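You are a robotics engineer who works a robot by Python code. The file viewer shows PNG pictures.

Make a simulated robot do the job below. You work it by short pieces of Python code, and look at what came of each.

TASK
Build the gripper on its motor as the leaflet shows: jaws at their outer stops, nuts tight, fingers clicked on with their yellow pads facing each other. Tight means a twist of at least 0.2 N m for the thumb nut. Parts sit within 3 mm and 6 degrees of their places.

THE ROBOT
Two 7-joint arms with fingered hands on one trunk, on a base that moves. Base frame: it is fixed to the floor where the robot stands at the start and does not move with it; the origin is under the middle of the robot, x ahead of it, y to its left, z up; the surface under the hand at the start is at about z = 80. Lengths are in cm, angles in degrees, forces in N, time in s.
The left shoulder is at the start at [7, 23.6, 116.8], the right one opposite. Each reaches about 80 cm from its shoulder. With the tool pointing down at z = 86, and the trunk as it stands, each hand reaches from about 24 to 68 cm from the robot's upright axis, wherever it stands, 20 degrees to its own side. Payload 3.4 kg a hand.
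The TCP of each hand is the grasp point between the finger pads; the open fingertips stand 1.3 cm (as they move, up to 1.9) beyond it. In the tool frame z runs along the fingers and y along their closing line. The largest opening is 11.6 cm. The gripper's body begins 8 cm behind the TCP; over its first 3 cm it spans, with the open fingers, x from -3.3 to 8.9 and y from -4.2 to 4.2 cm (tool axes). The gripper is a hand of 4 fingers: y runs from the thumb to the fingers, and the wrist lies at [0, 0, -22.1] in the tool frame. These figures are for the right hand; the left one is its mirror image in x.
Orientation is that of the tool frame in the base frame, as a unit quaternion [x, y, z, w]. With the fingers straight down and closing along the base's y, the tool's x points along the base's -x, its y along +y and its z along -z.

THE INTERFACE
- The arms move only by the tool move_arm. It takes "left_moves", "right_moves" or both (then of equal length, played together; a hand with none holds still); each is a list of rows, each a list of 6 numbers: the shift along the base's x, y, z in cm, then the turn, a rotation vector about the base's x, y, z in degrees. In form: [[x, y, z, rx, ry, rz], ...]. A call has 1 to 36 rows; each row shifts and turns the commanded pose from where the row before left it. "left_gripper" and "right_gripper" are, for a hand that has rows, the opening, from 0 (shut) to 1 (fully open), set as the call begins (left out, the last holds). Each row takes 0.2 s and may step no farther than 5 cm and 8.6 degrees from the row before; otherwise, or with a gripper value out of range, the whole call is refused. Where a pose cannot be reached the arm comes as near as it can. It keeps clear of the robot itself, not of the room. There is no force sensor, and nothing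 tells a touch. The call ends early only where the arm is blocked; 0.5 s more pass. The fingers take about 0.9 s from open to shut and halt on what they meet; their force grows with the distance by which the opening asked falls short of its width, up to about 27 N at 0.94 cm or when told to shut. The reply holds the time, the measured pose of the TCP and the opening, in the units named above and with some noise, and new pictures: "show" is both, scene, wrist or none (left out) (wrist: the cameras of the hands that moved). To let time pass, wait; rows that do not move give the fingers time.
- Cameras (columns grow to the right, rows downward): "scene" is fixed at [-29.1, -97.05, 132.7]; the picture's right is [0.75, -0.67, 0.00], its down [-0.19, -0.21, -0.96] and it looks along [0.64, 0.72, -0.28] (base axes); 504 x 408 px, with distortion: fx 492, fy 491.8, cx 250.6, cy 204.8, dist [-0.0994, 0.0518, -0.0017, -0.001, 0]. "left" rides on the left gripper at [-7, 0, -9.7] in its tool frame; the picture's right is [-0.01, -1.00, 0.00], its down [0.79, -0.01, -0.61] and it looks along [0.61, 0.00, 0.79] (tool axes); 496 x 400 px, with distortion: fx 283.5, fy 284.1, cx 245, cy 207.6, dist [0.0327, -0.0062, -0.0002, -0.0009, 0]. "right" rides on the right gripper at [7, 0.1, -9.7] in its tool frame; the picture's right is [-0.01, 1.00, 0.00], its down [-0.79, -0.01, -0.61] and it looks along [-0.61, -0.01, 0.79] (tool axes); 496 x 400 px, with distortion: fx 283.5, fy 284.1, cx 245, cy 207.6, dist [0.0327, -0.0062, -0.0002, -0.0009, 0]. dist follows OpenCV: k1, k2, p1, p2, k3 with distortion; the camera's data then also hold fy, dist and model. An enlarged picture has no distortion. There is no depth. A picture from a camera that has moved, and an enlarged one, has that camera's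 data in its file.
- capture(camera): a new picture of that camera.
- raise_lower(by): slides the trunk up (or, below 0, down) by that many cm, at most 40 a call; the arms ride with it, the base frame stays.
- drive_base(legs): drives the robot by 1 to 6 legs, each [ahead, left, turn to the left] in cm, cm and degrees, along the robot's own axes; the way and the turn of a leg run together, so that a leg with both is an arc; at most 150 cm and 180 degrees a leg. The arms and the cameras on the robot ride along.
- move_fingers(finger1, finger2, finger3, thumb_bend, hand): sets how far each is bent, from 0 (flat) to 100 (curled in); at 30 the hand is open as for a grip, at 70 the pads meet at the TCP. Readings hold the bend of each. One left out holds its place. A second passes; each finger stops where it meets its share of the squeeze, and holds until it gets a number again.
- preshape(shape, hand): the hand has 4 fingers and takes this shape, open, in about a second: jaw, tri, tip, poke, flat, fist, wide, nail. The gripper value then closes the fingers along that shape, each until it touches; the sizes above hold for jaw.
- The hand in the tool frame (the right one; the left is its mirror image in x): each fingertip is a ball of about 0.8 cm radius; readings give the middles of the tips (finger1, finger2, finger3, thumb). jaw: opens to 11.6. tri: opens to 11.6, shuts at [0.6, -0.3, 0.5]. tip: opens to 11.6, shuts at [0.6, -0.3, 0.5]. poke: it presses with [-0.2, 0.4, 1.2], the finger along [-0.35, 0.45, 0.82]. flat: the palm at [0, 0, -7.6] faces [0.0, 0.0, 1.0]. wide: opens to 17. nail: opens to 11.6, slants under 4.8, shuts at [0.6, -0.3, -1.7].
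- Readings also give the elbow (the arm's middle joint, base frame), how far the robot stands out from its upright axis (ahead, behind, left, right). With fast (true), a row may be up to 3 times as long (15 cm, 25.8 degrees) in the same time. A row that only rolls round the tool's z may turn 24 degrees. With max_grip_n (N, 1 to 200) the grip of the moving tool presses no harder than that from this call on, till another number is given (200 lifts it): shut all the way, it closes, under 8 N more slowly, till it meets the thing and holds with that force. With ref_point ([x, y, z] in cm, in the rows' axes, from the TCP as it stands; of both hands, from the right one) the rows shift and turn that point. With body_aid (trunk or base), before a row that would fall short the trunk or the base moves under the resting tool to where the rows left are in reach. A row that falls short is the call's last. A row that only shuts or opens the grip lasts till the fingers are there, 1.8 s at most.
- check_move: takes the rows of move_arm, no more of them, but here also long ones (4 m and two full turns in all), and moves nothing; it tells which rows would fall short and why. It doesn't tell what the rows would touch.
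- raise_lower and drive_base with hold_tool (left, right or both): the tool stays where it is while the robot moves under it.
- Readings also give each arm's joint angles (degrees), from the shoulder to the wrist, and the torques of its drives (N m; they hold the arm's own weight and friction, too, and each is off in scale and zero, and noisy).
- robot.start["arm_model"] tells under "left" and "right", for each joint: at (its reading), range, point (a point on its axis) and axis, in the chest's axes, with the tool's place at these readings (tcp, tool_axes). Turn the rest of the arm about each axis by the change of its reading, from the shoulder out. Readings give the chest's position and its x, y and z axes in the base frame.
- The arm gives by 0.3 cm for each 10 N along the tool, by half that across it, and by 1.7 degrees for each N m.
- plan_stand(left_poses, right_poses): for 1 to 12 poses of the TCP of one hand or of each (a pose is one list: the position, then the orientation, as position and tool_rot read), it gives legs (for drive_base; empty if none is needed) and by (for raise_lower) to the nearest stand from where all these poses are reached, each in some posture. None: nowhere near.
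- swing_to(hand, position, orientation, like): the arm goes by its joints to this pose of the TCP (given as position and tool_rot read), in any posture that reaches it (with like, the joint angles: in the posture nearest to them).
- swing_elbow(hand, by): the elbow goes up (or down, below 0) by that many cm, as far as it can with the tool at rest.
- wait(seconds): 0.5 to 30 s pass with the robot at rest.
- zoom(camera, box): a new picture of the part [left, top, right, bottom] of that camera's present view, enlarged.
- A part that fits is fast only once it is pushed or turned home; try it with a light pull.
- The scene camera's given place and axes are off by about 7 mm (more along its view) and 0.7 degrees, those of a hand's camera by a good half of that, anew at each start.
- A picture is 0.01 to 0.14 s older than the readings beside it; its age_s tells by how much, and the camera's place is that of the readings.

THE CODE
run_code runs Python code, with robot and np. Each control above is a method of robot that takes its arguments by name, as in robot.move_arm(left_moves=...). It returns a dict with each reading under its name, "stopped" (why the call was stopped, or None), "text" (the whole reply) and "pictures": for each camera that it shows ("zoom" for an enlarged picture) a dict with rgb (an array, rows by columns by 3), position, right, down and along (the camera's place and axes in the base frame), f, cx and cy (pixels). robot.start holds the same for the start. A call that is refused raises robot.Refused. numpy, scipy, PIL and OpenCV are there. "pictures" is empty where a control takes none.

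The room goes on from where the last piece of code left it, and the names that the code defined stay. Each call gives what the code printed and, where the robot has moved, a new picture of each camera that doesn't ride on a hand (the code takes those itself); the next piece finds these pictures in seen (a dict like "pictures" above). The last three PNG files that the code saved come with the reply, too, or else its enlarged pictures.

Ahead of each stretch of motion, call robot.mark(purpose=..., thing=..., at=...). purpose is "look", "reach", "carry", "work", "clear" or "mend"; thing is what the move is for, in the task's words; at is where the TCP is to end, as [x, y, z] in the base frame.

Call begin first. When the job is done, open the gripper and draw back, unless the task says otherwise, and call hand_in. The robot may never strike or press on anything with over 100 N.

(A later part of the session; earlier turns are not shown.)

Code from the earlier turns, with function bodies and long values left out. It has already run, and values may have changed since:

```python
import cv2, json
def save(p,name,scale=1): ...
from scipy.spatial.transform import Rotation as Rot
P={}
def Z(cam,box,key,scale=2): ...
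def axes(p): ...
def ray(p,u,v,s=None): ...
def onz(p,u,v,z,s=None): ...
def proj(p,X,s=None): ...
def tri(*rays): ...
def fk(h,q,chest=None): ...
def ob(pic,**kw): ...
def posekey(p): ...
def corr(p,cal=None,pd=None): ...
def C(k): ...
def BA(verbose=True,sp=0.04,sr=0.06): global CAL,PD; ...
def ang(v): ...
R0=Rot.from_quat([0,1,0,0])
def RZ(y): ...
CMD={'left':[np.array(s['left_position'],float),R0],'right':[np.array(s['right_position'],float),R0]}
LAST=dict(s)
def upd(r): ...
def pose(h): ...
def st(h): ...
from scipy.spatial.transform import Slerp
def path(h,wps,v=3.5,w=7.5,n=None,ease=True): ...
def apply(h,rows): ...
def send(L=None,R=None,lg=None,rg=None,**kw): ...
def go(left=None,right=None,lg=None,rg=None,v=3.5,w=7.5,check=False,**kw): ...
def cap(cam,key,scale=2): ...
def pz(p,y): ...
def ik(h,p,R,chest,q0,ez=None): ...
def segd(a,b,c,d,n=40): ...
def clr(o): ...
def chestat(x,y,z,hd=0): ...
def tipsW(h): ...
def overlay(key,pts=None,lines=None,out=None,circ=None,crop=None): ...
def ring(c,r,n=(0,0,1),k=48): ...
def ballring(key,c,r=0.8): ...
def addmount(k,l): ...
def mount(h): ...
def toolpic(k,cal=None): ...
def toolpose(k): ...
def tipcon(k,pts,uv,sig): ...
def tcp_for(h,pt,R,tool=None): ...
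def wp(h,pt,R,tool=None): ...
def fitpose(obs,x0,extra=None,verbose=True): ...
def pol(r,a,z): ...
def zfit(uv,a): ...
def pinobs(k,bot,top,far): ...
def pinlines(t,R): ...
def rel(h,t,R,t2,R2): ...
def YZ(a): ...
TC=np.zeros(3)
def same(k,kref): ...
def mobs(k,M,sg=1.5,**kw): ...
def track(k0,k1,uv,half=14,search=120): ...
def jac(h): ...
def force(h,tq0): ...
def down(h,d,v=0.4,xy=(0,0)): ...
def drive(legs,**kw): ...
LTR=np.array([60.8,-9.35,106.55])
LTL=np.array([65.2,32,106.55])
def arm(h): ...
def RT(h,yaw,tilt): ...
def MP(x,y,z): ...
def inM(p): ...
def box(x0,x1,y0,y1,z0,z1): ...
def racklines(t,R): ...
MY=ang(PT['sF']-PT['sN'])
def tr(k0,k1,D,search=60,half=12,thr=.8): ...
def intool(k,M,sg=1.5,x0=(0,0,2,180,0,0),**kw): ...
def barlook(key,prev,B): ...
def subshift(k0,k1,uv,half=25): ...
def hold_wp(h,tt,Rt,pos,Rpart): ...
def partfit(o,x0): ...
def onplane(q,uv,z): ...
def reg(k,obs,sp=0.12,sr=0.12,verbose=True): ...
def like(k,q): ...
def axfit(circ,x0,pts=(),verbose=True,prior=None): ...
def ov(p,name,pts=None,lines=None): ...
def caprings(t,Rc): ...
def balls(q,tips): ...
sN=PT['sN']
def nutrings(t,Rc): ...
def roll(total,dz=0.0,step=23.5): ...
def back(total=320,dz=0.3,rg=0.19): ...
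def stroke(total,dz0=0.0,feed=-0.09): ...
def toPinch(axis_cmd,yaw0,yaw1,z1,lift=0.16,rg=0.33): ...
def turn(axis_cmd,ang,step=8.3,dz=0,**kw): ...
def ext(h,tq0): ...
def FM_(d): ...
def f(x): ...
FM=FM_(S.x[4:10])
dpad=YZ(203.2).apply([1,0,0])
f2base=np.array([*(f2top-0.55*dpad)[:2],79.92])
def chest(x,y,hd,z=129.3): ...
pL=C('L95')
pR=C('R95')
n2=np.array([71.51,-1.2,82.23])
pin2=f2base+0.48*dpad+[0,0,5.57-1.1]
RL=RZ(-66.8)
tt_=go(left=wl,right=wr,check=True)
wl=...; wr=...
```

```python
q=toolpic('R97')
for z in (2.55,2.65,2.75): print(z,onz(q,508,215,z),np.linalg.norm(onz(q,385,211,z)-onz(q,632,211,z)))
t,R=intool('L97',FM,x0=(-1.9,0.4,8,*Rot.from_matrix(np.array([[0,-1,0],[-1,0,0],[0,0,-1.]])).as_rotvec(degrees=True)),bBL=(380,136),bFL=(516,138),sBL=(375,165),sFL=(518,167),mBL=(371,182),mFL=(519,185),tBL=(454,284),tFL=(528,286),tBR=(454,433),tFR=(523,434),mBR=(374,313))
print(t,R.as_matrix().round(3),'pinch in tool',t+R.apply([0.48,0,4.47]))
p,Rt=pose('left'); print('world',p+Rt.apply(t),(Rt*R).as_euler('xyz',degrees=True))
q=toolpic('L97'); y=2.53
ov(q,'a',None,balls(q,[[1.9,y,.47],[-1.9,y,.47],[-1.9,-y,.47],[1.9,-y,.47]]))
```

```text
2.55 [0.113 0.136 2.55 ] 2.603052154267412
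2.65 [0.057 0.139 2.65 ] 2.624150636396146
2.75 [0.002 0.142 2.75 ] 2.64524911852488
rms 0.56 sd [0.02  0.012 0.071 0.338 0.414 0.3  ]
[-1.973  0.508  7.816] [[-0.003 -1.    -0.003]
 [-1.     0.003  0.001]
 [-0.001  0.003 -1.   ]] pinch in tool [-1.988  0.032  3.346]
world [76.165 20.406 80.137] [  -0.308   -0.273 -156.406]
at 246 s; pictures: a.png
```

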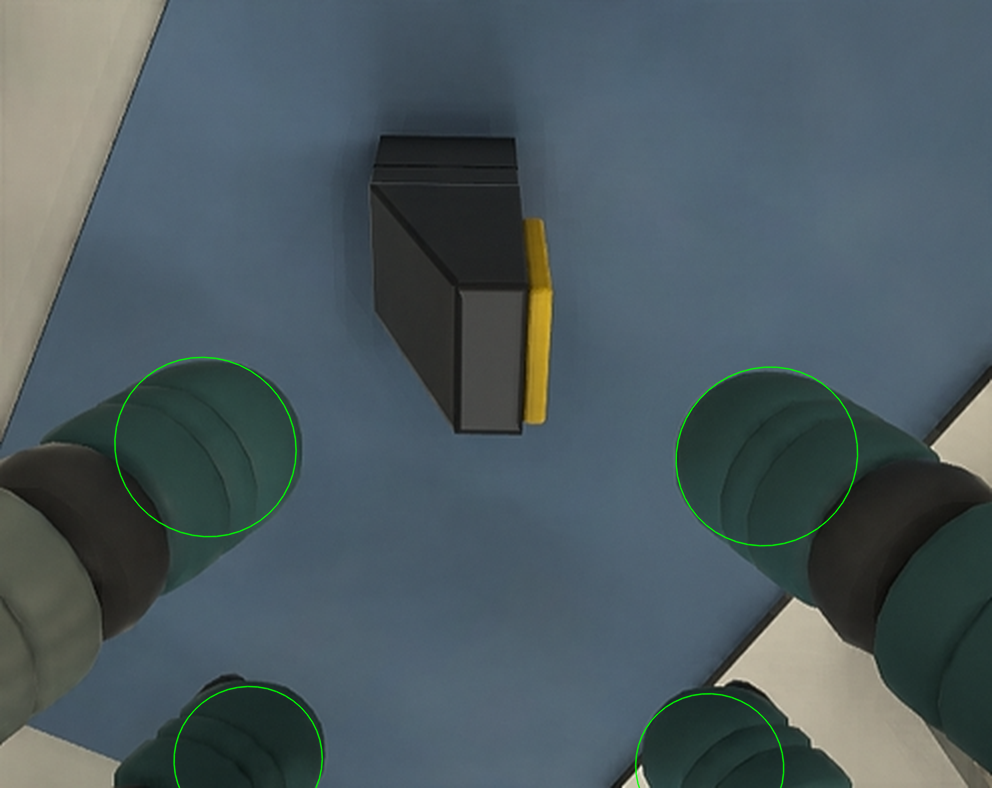

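```python
send(L=[[0.06,-0.01,-0.7,0,0,0],[0,0,-1.1,0,0,0],[0,0,-0.85,0,0,0],[0,0,-0.4,0,0,0]],R=[[-0.13,-0.03,-0.6,0,0,0],[0,0,-0.9,0,0,0],[0,0,-0.7,0,0,0],[0,0,-0.32,0,0,0]],lg=0.23,rg=0.2)
st('left'); st('right'); arm('left'); arm('right')
Z('right',[160,150,340,320],'R98'); addmount('R98',LAST); Z('left',[160,50,340,240],'L98'); addmount('L98',LAST)
```

```text
NOTE ["left joints allow a turn about the tool's z of: [70.0, -270.0]", "right joints allow a turn about the tool's z of: [290.0, -50.0]"]
left t 247.0 pos [75.1  22.08 85.04] rpy [ -0.222   0.128 -66.745] cmd [75.251 22.089 85.13 ] w 2.64 
  q [82.4, 29.9, -119.7, 78.7, -90.2, 56.0, -102.1] tq [12.65, 0.92, 4.57, -0.36, -0.1, -0.03, 0.2] elbow [57.8, 40.85, 124.51] 
  tips [[-1.85, 2.11, 0.55], [1.84, 2.04, 0.52], [1.88, -2.11, 0.48], [-1.82, -2.13, 0.51]] bend [61.0, 61.0, 61.0, 61.0]
right t 247.0 pos [71.31 -1.16 82.47] rpy [ 0.085 -0.077 84.   ] cmd [71.271 -1.025 82.331] w 2.12 
  q [81.3, 9.4, -125.5, 70.1, 94.3, -52.3, -116.1] tq [13.44, -0.35, 3.13, -0.43, -0.09, 0.09, -0.14] elbow [55.79, -20.12, 123.22] 
  tips [[1.88, 1.92, 0.45], [-1.85, 1.85, 0.51], [-1.91, -1.9, 0.52], [1.82, -1.96, 0.55]] bend [62.0, 62.0, 62.0, 63.0]
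left leaflet clearance 7.8 elbow [ 58.1  40.9 124.2] wrist [ 75.1  22.1 107.2]
right leaflet clearance 6.6 elbow [ 55.9 -20.1 123.1] wrist [ 71.2  -1.1 104.7]
at 247 s; pictures: scene, R98.png, L98.png
```

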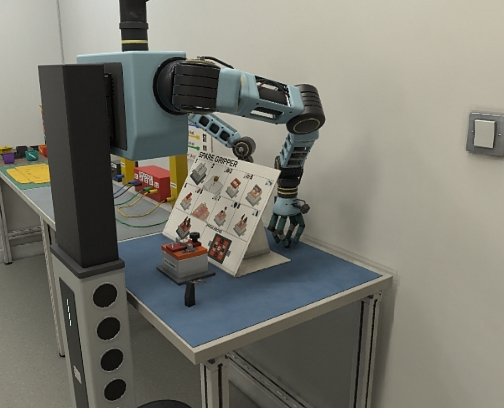

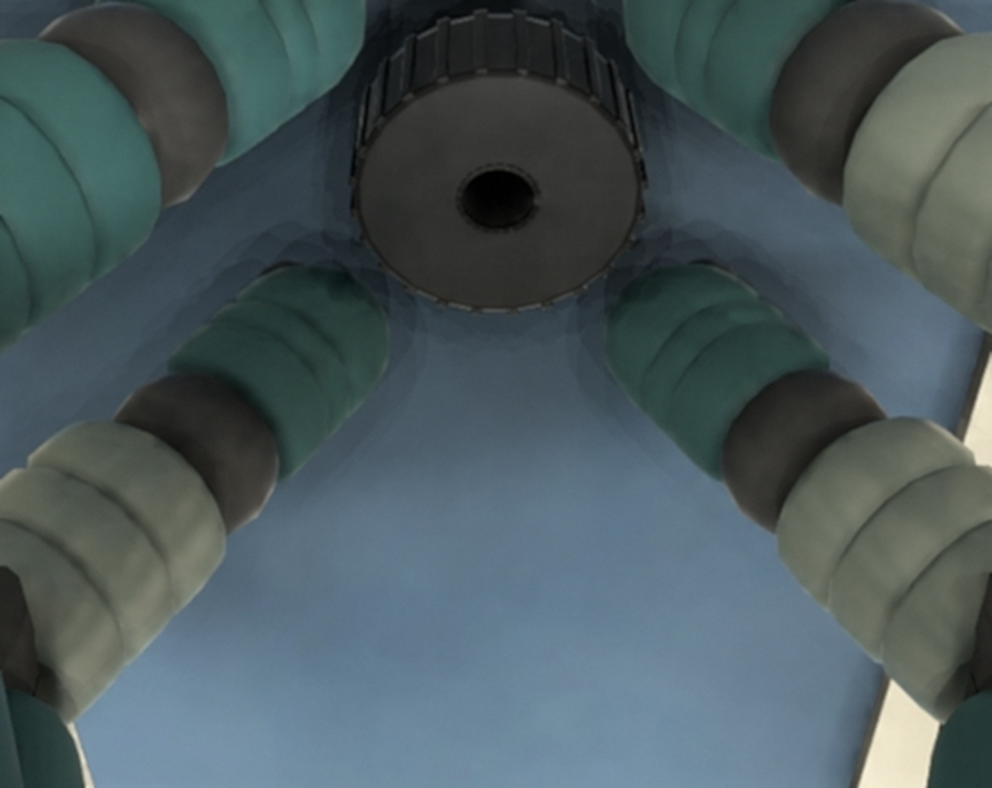

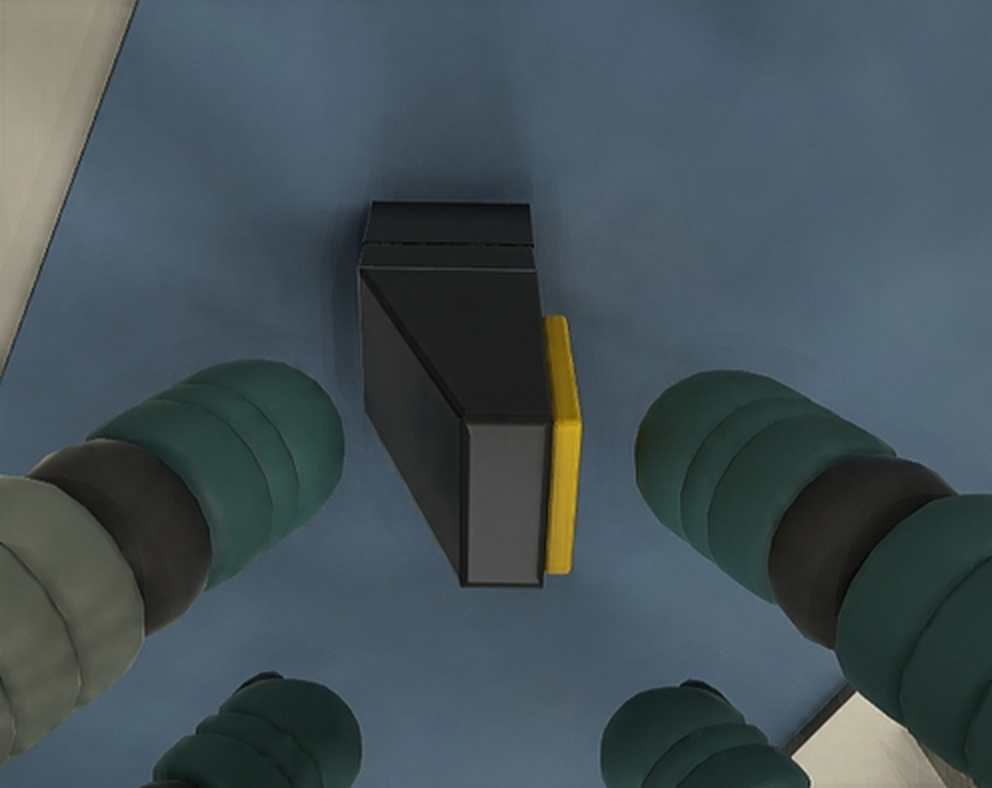

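```python
q=toolpic('R98')
for z in (0.12,0.2,0.28): print(z,onz(q,498,199,z),np.linalg.norm(onz(q,357,193,z)-onz(q,641,193,z)))
x0L=(-1.9,0.4,5,*Rot.from_matrix(np.array([[0,-1,0],[-1,0,0],[0,0,-1.]])).as_rotvec(degrees=True))
t,R=intool('L98',FM,x0=x0L,bBL=(372,202),bFL=(529,205),sBL=(364,242),sFL=(534,246),mBL=(359,267),mFL=(536,271),tBL=(460,418),tFL=(553,421),tBR=(460,586),tFR=(544,588),mBR=(364,410))
pp=t+R.apply([0.48,0,4.47]); print(t,R.as_matrix().round(3),'pinch in tool',pp)
d=pose('left')[1].apply([0,pp[1]+0.01,0]); print(d)
c=onz(q,498,199,0.2)
if np.linalg.norm(c[:2])<0.13:
    send(L=[[d[0],d[1],-0.08,0,0,0]],R=[[0,0,-0.04,0,0,0]])
    send(L=[[0]*6],R=[[0]*6],lg=0,rg=0,max_grip_n=200)
    upd(robot.wait(seconds=0.5))
    st('left'); st('right')
    Z('right',[160,120,340,290],'R99'); Z('left',[160,50,340,240],'L99'); Z('scene',[270,215,305,260],'S99')
```

```text
0.12 [ 0.202 -0.009  0.12 ] 2.562477021781745
0.2 [ 0.148 -0.008  0.2  ] 2.5831614813615094
0.28 [ 0.093 -0.006  0.28 ] 2.6038459409412735
rms 0.73 sd [0.016 0.01  0.047 0.311 0.379 0.284]
[-1.948  0.41   5.003] [[ 0.004 -1.    -0.   ]
 [-1.    -0.004 -0.003]
 [ 0.003  0.    -1.   ]] pinch in tool [-1.947 -0.082  0.534]
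[-0.066 -0.028  0.   ]
at 247 s; pictures: none, as the robot has not moved
```

```python
send(L=[[d[0],d[1],-0.08,0,0,0]],R=[[-0.01,-0.09,-0.1,0,0,0]])
Z('right',[160,150,340,320],'R98b'); q=toolpic('R98b'); u=tr('R98','R98b',dict(c=(498,199)),half=20)['c']; c=onz(q,*u,0.18); print(u,c)
Z('left',[160,50,340,240],'L98b'); print(tr('L98','L98b',dict(c=(553,421))))
if np.linalg.norm(c[:2])<0.13:
    send(L=[[0]*6],R=[[0]*6],lg=0,rg=0,max_grip_n=200)
    upd(robot.wait(seconds=0.5))
    st('left'); st('right')
    Z('right',[160,120,340,290],'R99'); Z('left',[160,50,340,240],'L99'); Z('scene',[270,215,305,260],'S99')
```

```text
NOTE ["left joints allow a turn about the tool's z of: [70.0, -270.0]", "right joints allow a turn about the tool's z of: [290.0, -50.0]"]
(np.float64(496.0), np.float64(209.0)) [ 0.051 -0.026  0.18 ]
{'c': (np.float64(559.0), np.float64(430.0))}
NOTE ["left joints allow a turn about the tool's z of: [70.0, -270.0]", "right joints allow a turn about the tool's z of: [290.0, -50.0]"]
left t 249.6 pos [75.02 21.98 85.04] rpy [ -0.159   0.033 -66.586] cmd [75.185 22.061 85.05 ] w 0.69 
  q [82.3, 29.8, -119.6, 78.4, -90.3, 55.9, -102.1] tq [11.97, 0.76, 4.04, -0.36, 0.0, 0.06, 0.18] elbow [57.59, 40.67, 124.23] 
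  tips [[-1.88, 1.18, 0.49], [1.94, 0.43, 0.35], [1.92, -0.61, 0.35], [-1.92, -1.2, 0.24]] bend [68.0, 72.0, 71.0, 66.0]
right t 249.6 pos [71.46 -1.18 82.49] rpy [ 0.085 -0.077 84.   ] cmd [71.261 -1.115 82.231] w 0.0 
  q [81.2, 9.5, -125.6, 70.0, 94.2, -52.2, -116.2] tq [14.44, 0.74, 3.74, -0.25, 0.01, -0.02, -0.1] elbow [55.81, -20.25, 123.23] 
  tips [[1.91, 0.39, 0.28], [-1.86, 0.31, 0.26], [-1.86, -0.3, 0.36], [1.99, -0.22, 0.32]] bend [72.0, 73.0, 72.0, 70.0]
at 250 s; pictures: scene, R99.png, L99.png, S99.png
```

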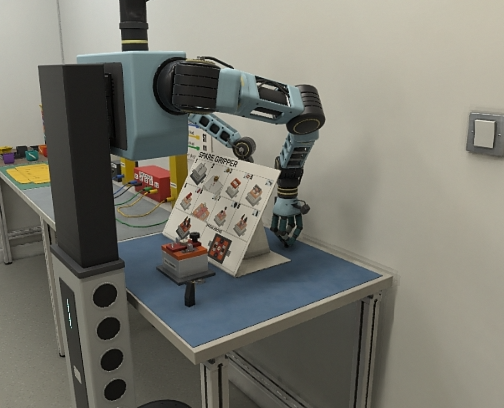

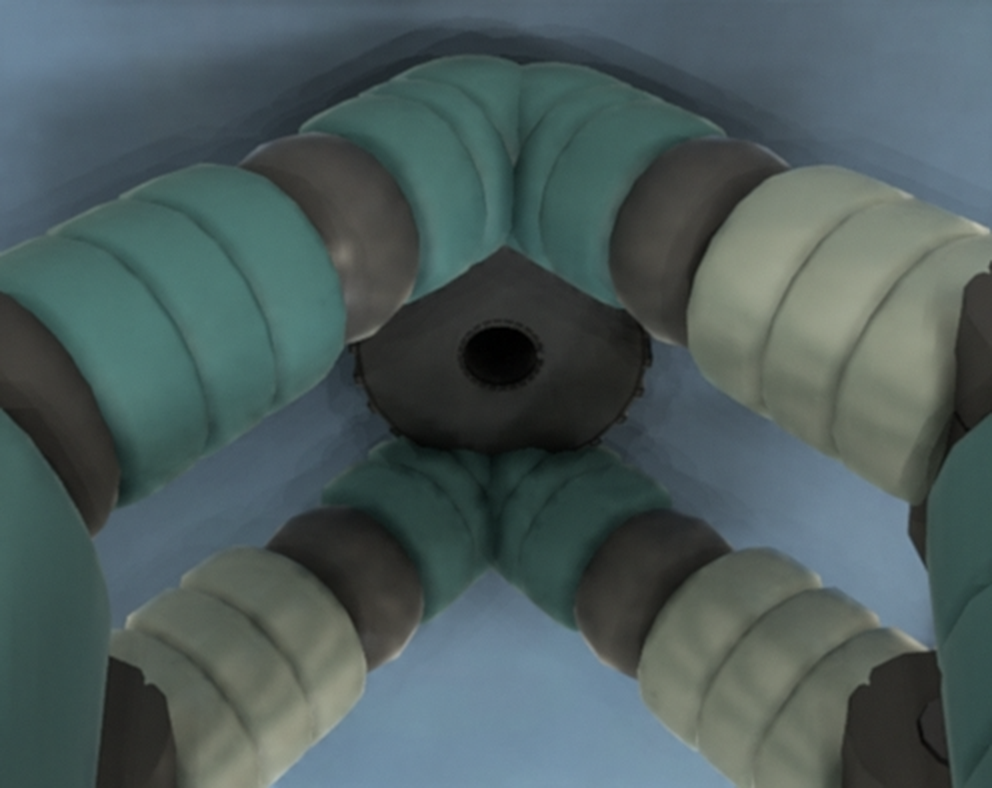

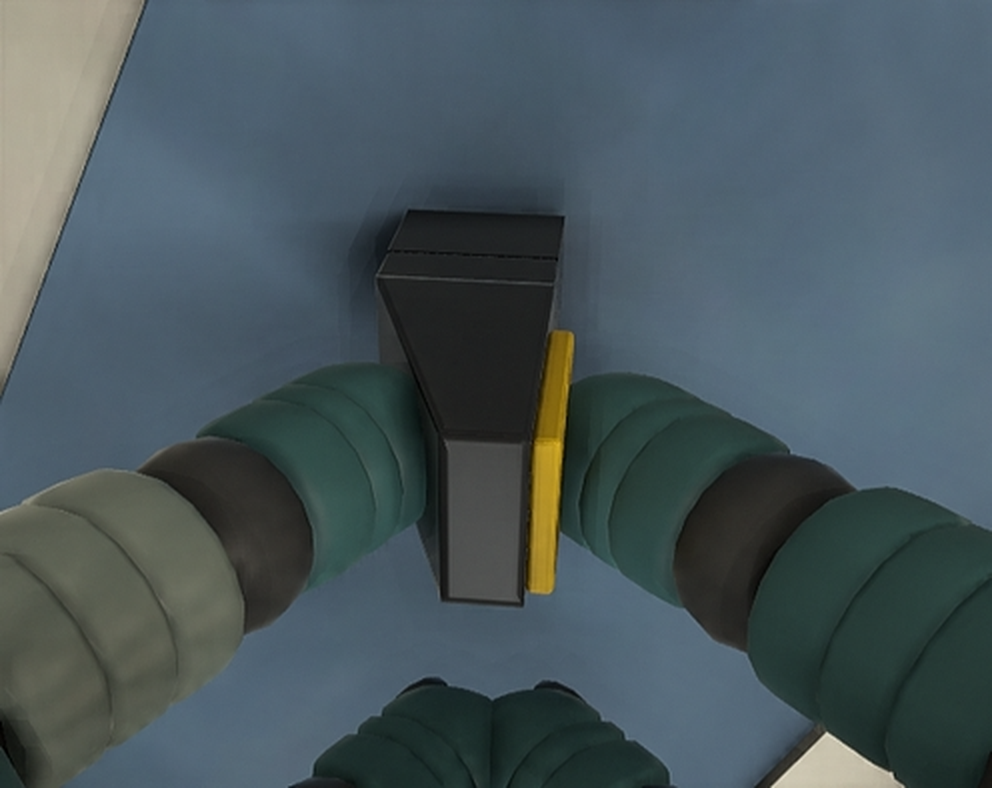

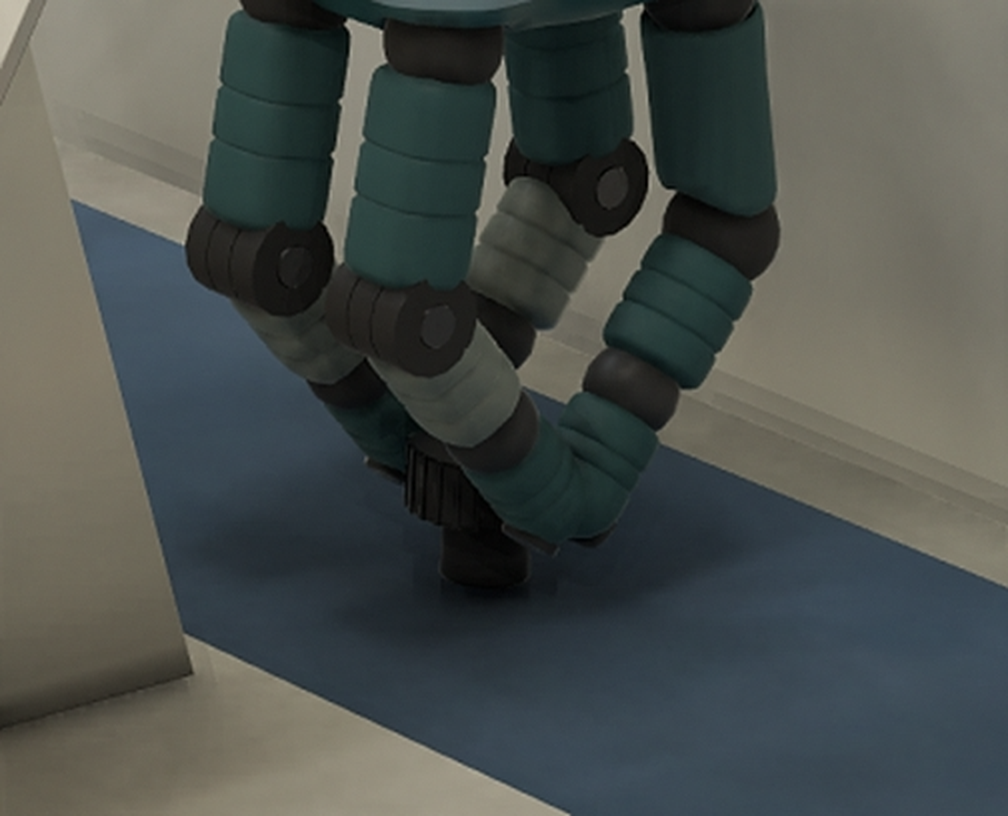

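```python
robot.mark(purpose='carry',thing='second thumb nut and far finger',at=list(MP(-3.3,0,91.4)))
rows=[[0,0,0.5,0,0,0],[0,0,0.8,0,0,0],[0,0,1.0,0,0,0],[0,0,1.0,0,0,0]]
send(L=rows,R=rows); st('left'); st('right')
Z('right',[160,120,340,290],'R100'); Z('left',[160,50,340,240],'L100'); Z('scene',[270,205,305,250],'S100')
print(tr('R99','R100',dict(c=(501,355)),half=20),tr('L99','L100',dict(b=(565,216),t=(524,606))))
```

```text
NOTE ["left joints allow a turn about the tool's z of: [70.0, -270.0]", "right joints allow a turn about the tool's z of: [290.0, -50.0]"]
left t 250.9 pos [75.21 22.   88.14] rpy [ -0.254  -0.03  -66.586] cmd [75.185 22.061 88.35 ] w 0.7 
  q [86.2, 32.3, -118.6, 82.9, -89.5, 59.2, -101.3] tq [12.93, 1.05, 4.85, -0.67, -0.03, 0.09, 0.22] elbow [57.63, 41.78, 125.92] 
  tips [[-1.88, 1.18, 0.49], [1.94, 0.43, 0.35], [1.92, -0.61, 0.35], [-1.9, -1.09, 0.3]] bend [68.0, 72.0, 71.0, 66.0]
right t 250.9 pos [71.4  -1.24 85.86] rpy [ 0.085 -0.077 84.   ] cmd [71.261 -1.115 85.531] w 0.0 
  q [85.5, 12.3, -124.0, 76.1, 94.2, -54.9, -114.2] tq [14.79, 0.68, 4.45, -0.03, -0.1, -0.15, -0.05] elbow [55.92, -21.01, 125.22] 
  tips [[1.91, 0.39, 0.28], [-1.86, 0.31, 0.26], [-1.86, -0.3, 0.36], [1.99, -0.22, 0.32]] bend [72.0, 73.0, 72.0, 70.0]
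{'c': (np.float64(501.0), np.float64(355.0))} {'b': (np.float64(579.0), np.float64(217.0)), 't': (np.float64(517.0), np.float64(606.0))}
at 251 s; pictures: scene, R100.png, L100.png, S100.png
```

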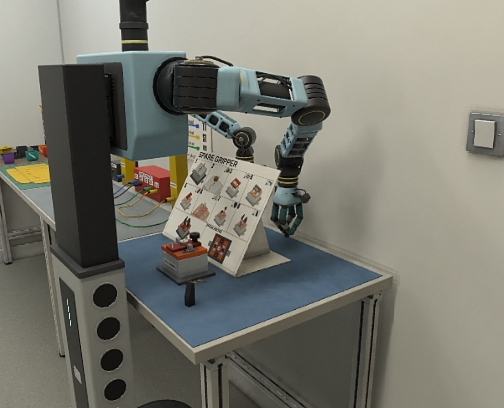

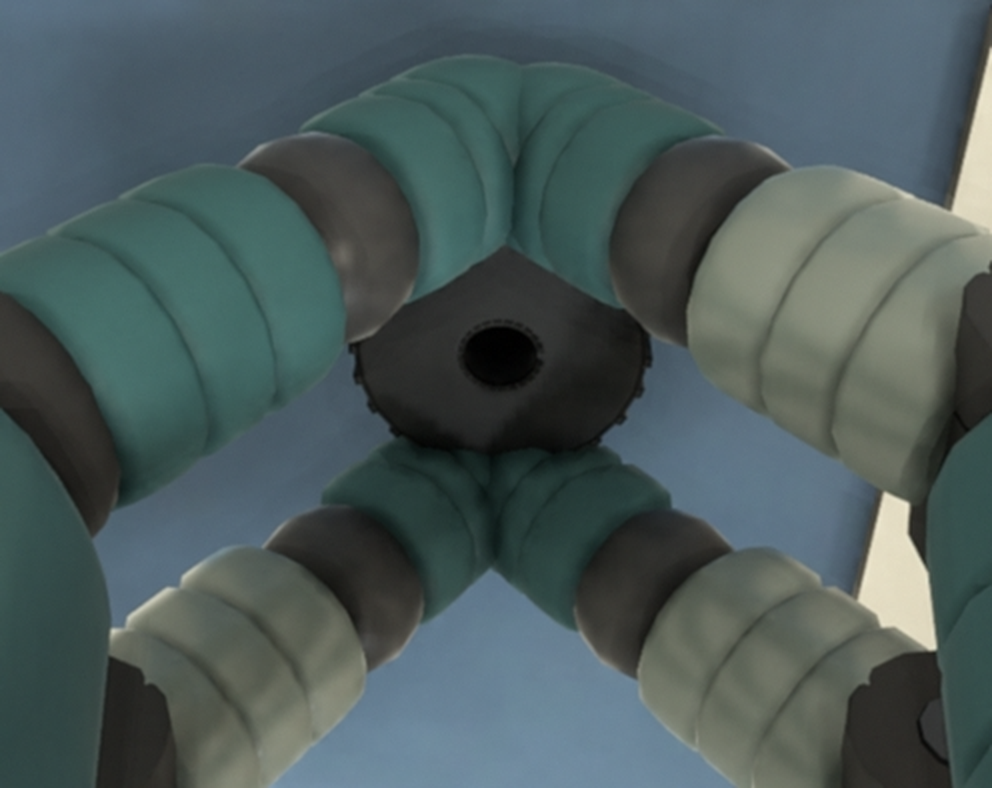

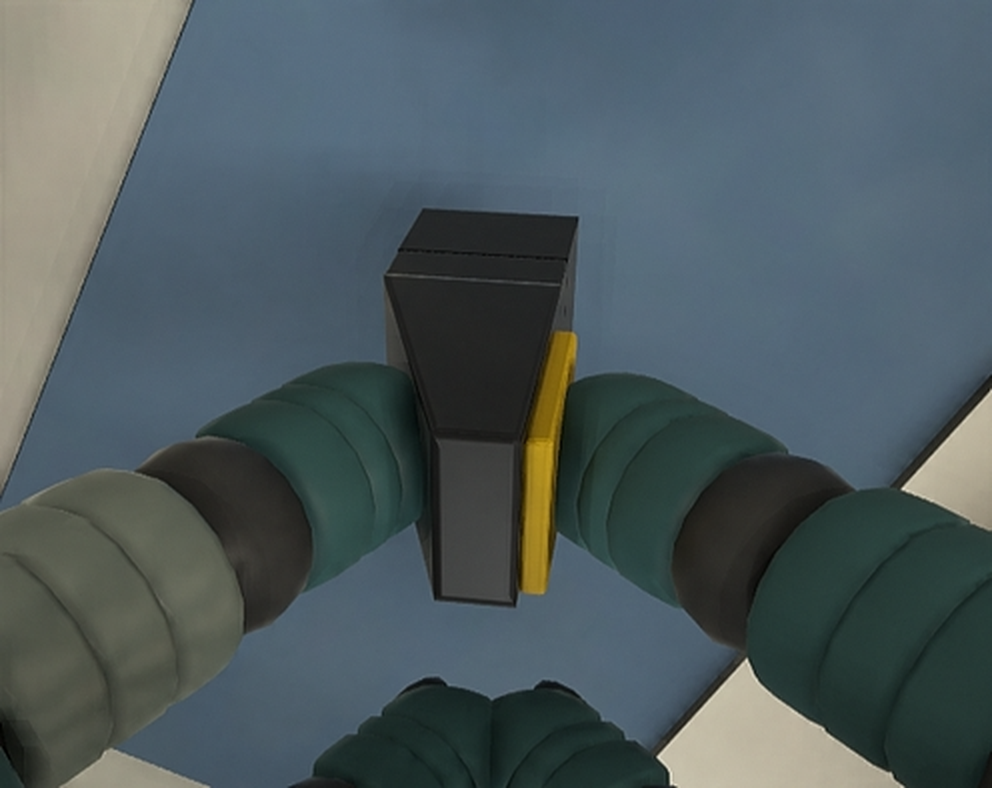

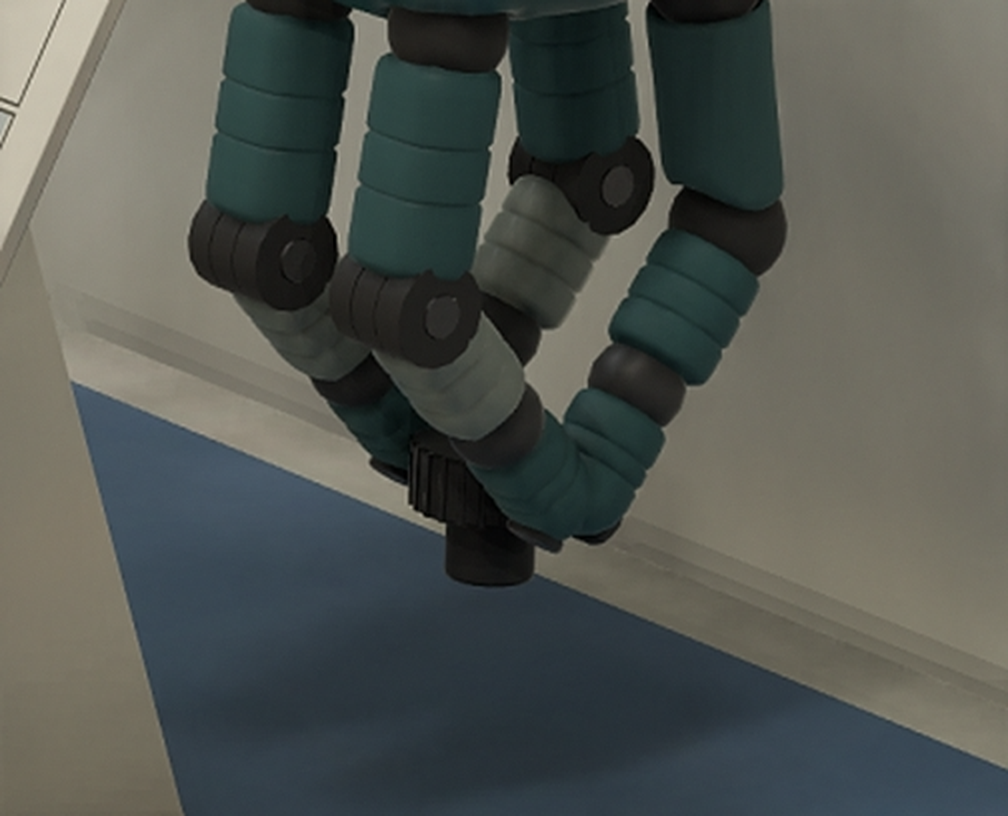

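```python
wl=[(np.array([74.6,21.8,100.]),RL),(np.array([73.5,21.5,113.6]),RL)]
wr=[(np.array([71.2,-1.3,98.]),RZ(90)),(np.array([70.0,-1.5,111.5]),RZ(105))]
tt_=go(left=wl,right=wr,check=True,v=3.2)
if 'every row' in tt_:
    go(left=wl,right=wr,v=3.2); st('left'); st('right')
    Z('right',[160,120,340,290],'R101'); Z('left',[160,50,340,240],'L101'); Z('scene',[205,100,305,180],'S101')
    print(tr('R99','R101',dict(c=(501,355)),half=20),tr('L100','L101',dict(b=(579,217),m=(561,282),t=(517,600),t2=(520,440)),thr=.6))
```

```text
10 rows: every row is in reach
left fingertips at the last pose, as now bent (base frame): [[75.1, 20.0, 112.9], [73.0, 23.2, 113.0], [72.1, 22.8, 113.0], [73.1, 19.2, 113.1]]
right fingertips at the last pose, as now bent (base frame): [[70.2, -3.5, 111.4], [69.3, 0.2, 111.4], [69.9, 0.3, 111.3], [70.8, -3.4, 111.4]]
NOTE ["left joints allow a turn about the tool's z of: [70.0, -280.0]", "right joints allow a turn about the tool's z of: [330.0, -40.0]"]
left t 253.5 pos [ 73.5   21.29 113.36] rpy [ -0.254  -0.03  -66.586] cmd [ 73.5  21.5 113.6] w 0.69 
  q [112.3, 41.0, -106.8, 97.9, -73.8, 86.0, -98.8] tq [11.92, -1.07, 5.86, -1.86, -0.07, 0.13, 0.19] elbow [54.66, 45.32, 136.86] 
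  tips [[-1.88, 1.18, 0.49], [1.94, 0.43, 0.35], [1.92, -0.61, 0.35], [-1.9, -1.09, 0.3]] bend [68.0, 72.0, 71.0, 66.0]
right t 253.5 pos [ 70.17  -1.38 111.63] rpy [ -0.23    0.112 105.114] cmd [ 70.   -1.5 111.5] w 0.0 
  q [112.8, 24.3, -108.9, 94.9, 109.8, -79.6, -133.7] tq [13.7, 0.53, 5.37, -1.51, -0.03, -0.07, -0.11] elbow [52.53, -26.35, 138.32] 
  tips [[1.91, 0.39, 0.28], [-1.86, 0.31, 0.26], [-1.86, -0.3, 0.36], [1.99, -0.22, 0.32]] bend [72.0, 73.0, 72.0, 70.0]
{'c': (np.float64(500.0), np.float64(354.0))} {'b': (np.float64(584.0), np.float64(217.0)), 'm': (np.float64(565.0), np.float64(281.0)), 't': (np.float64(517.0), np.float64(597.0)), 't2': (np.float64(519.0), np.float64(438.0))}
at 254 s; pictures: scene, R101.png, L101.png, S101.png
```

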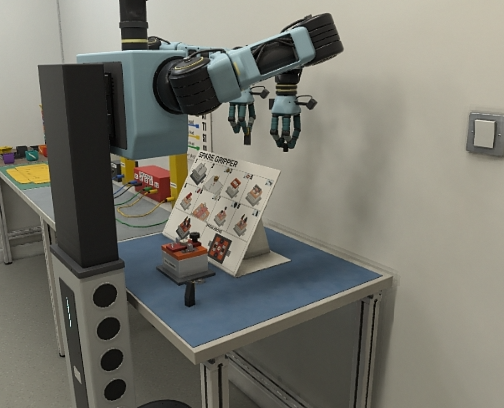

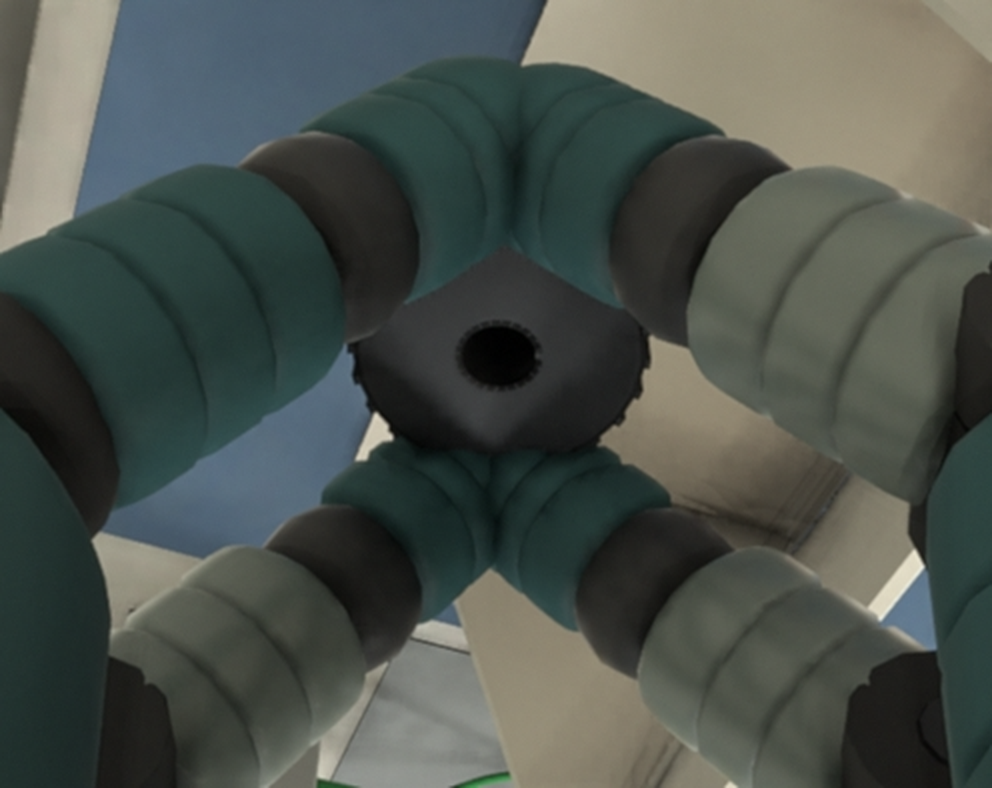

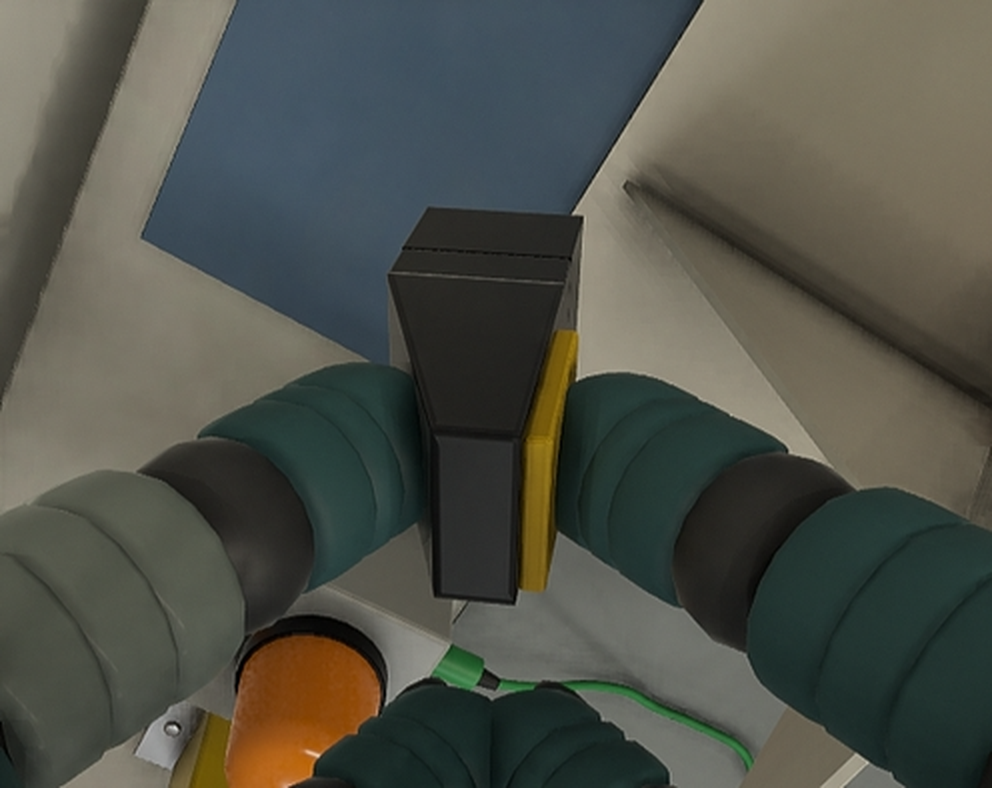

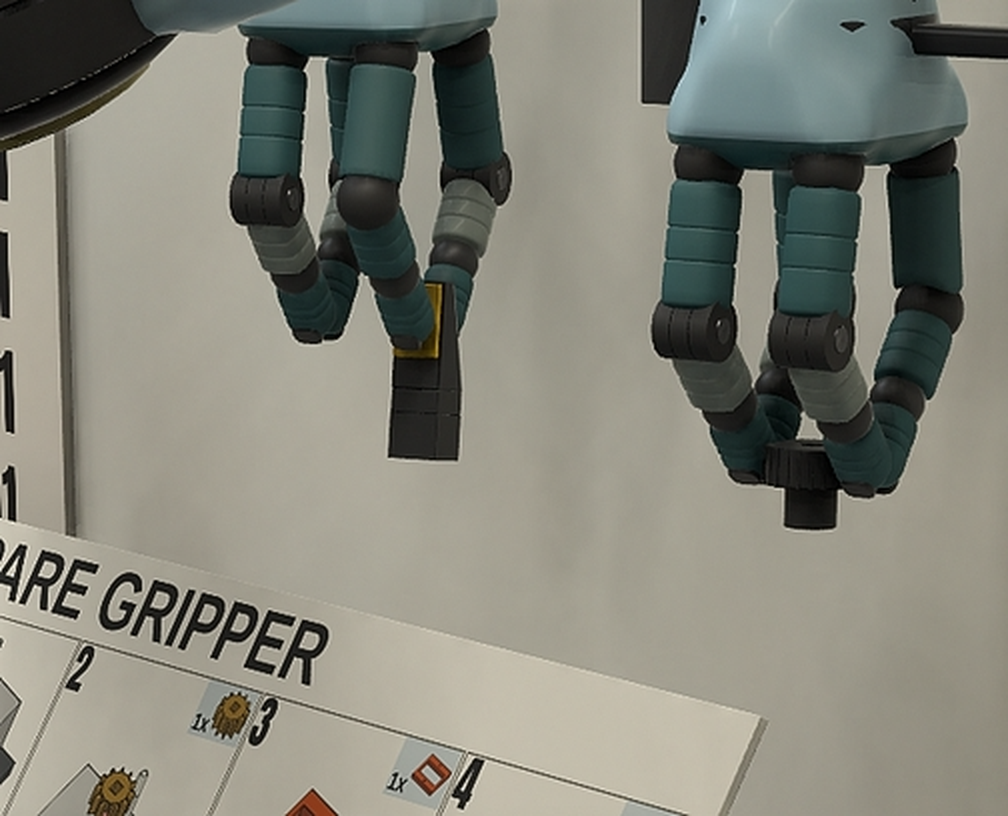

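```python
drive([[-11,-1.3,0]]); st('left'); st('right')
Z('left',[160,50,340,240],'L102')
def sub(k0,k1,uv,half=12,search=20):
    a=cv2.resize(P[k0]['rgb'],None,fx=2,fy=2,interpolation=cv2.INTER_CUBIC).astype(np.float32); b=cv2.resize(P[k1]['rgb'],None,fx=2,fy=2,interpolation=cv2.INTER_CUBIC).astype(np.float32)
    u,v=uv; h=half*2; T=a[v-h:v+h+1,u-h:u+h+1]; W=b[v-h-search:v+h+search+1,u-h-search:u+h+search+1]
    m=cv2.matchTemplate(W,T,cv2.TM_CCOEFF_NORMED); j,i=np.unravel_index(m.argmax(),m.shape)
    try: return np.round([i-search+.5*(m[j,i-1]-m[j,i+1])/(m[j,i-1]-2*m[j,i]+m[j,i+1]),j-search+.5*(m[j-1,i]-m[j+1,i])/(m[j-1,i]-2*m[j,i]+m[j+1,i]),m.max()],2)
    except IndexError: return None
for k0,k1 in (('L99','L100'),('L100','L101'),('L101','L102')): print(k0,k1,[sub(k0,k1,uv,half=9) for uv in ((528,438),(535,590),(562,334))])
```

```text
[23.96  8.24 -4.  ] [13.21  7.61 -4.1 ] ['stands out: [54.5, 26.3, 46.7, 39.3]']
left t 255.6 pos [ 62.69  20.78 113.4 ] rpy [ -0.222   0.129 -66.586] cmd [ 62.773  20.784 113.6  ] w 0.7 
  q [112.3, 41.0, -106.8, 97.9, -73.7, 86.1, -98.8] tq [12.2, 0.0, 5.89, -1.42, -0.13, 0.02, 0.24] elbow [43.87, 44.98, 136.97] 
  tips [[-1.89, 1.06, 0.4], [1.94, 0.43, 0.35], [1.92, -0.61, 0.35], [-1.91, -1.19, 0.33]] bend [68.0, 72.0, 71.0, 66.0]
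right t 255.6 pos [ 59.43  -1.89 111.7 ] rpy [ -0.23    0.112 105.114] cmd [ 59.233  -2.21  111.5  ] w 0.0 
  q [112.8, 24.5, -108.9, 95.1, 109.8, -79.6, -133.6] tq [13.84, 1.27, 5.27, -1.17, -0.15, 0.08, -0.15] elbow [42.11, -27.11, 138.41] 
  tips [[1.91, 0.39, 0.28], [-1.86, 0.31, 0.26], [-1.86, -0.3, 0.36], [1.99, -0.22, 0.32]] bend [72.0, 73.0, 72.0, 70.0]
L99 L100 [array([-7.56,  0.44,  0.98]), array([-7.31,  0.2 ,  0.98]), array([2.61, 0.73, 0.91])]
L100 L101 [array([-0.57, -2.06,  0.98]), array([-0.24, -2.68,  0.8 ]), array([ 3.08, -1.35,  0.82])]
L101 L102 [array([2.49, 0.45, 0.99]), array([2.34, 0.34, 0.98]), array([-0.35, -0.02,  0.95])]
at 256 s; pictures: scene, L102.png
```

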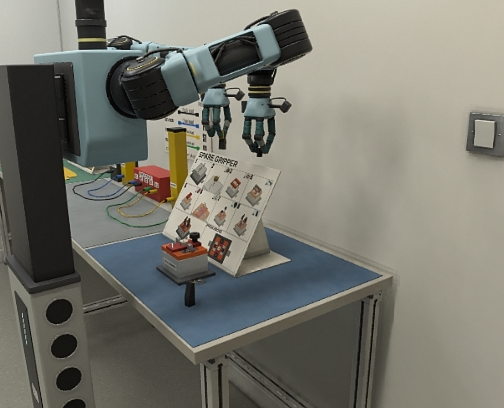

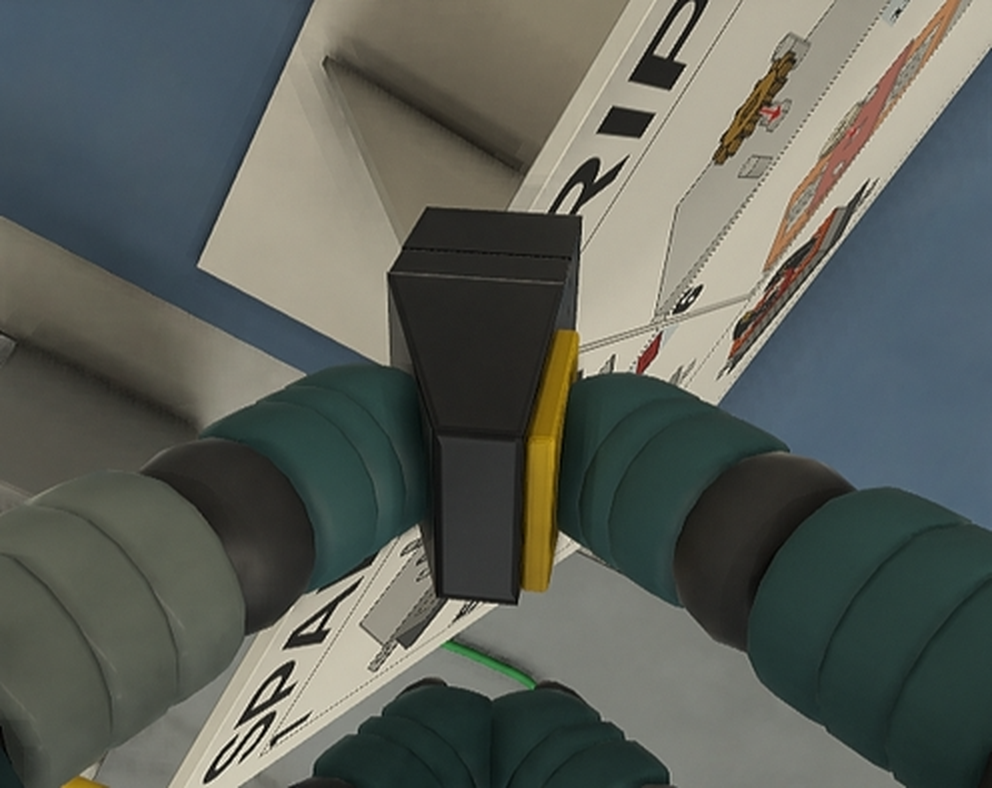

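```python
tF,RF=intool('L102',FM,x0=x0L,bBL=(427,207),bFL=(582,215),sBL=(402,247),sFL=(571,258),mBL=(388,272),mFL=(564,281),tBL=(436,433),tFL=(525,437),tBR=(436,601),tFR=(519,605))
print(tF,RF.as_matrix().round(3))
Rp1=YZ(MY-90)   # pad towards motor -y
pk,Rk=hold_wp('left',tF,RF,[44,21.0,91.0],Rp1); print(pk,(Rk*R0.inv()).as_euler('xyz',degrees=True))
wl=[(np.array([55,21,111.]),RZ(-50)),(np.array([47,21,102.]),Slerp([0,1],Rot.concatenate([RZ(-50),Rk]))(0.6)),(pk,Rk)]
AXN=sN[:2]+np.array([-0.11,0.17])
wr=[(np.array([52,-1,107.]),RZ(122)),(np.array([41,3,97.]),RZ(150)),(np.array([*AXN+[0.6,-0.1],93.6]),RZ(163)),(np.array([*AXN,92.2]),RZ(165))]
tt_=go(left=wl,right=wr,check=True,v=3.0)
```

```text
rms 0.69 sd [0.017 0.01  0.053 0.361 0.417 0.275]
[-1.924 -0.21   4.839] [[-0.009 -1.     0.004]
 [-0.989  0.009  0.145]
 [-0.145 -0.003 -0.989]]
[42.233 21.097 96.117] [ 8.342  0.255 -6.467]
13 rows: every row is in reach
left fingertips at the last pose, as now bent (base frame): [[44.2, 21.9, 95.6], [40.3, 21.7, 95.5], [40.2, 20.7, 95.3], [43.9, 19.7, 95.3]]
right fingertips at the last pose, as now bent (base frame): [[36.5, 3.9, 92.1], [32.8, 5.0, 92.1], [33.0, 5.5, 92.0], [36.6, 4.5, 92.1]]
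at 256 s; pictures: scene
```

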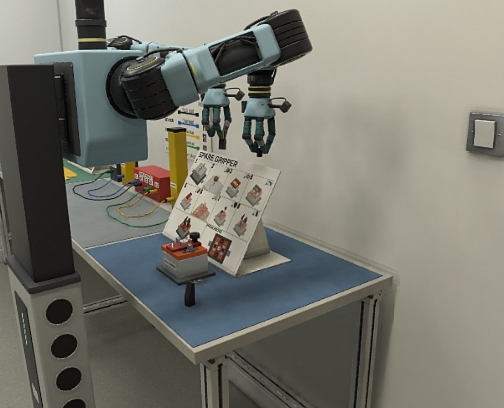

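```python
robot.mark(purpose='carry',thing='second thumb nut',at=[sN[0],sN[1],90.7])
go(left=wl,right=wr,v=3.0); st('left'); st('right')
Z('right',[110,30,390,290],'R103'); addmount('R103',LAST); Z('scene',[158,220,203,258],'S103'); cap('left','L103')
```

```text
NOTE ["left joints allow a turn about the tool's z of: [180.0, -170.0]", "right joints allow a turn about the tool's z of: [350.0, -40.0]"]
left t 258.9 pos [41.85 21.14 95.76] rpy [ 8.128  0.464 -6.518] cmd [42.233 21.097 96.117] w 0.69 
  q [100.0, 40.8, -125.6, 138.5, -106.3, 73.3, 6.4] tq [7.65, 0.11, 4.0, 0.63, -0.12, 0.05, 0.14] elbow [45.01, 44.93, 130.98] 
  tips [[-1.93, 1.08, 0.33], [1.94, 0.43, 0.35], [1.92, -0.61, 0.35], [-1.99, -1.07, 0.28]] bend [69.0, 72.0, 71.0, 66.0]
right t 258.9 pos [34.49  4.83 92.46] rpy [ -0.099  -0.128 165.295] cmd [34.657  4.565 92.2  ] w 0.0 
  q [96.1, 5.6, -123.9, 128.9, 72.5, -60.6, -133.3] tq [9.3, 0.54, 3.98, 1.54, 0.05, -0.08, -0.18] elbow [45.88, -18.93, 130.54] 
  tips [[1.91, 0.39, 0.28], [-1.86, 0.31, 0.26], [-1.86, -0.3, 0.36], [1.99, -0.22, 0.32]] bend [72.0, 73.0, 72.0, 70.0]
at 259 s; pictures: scene, R103.png, S103.png, L103.png
```

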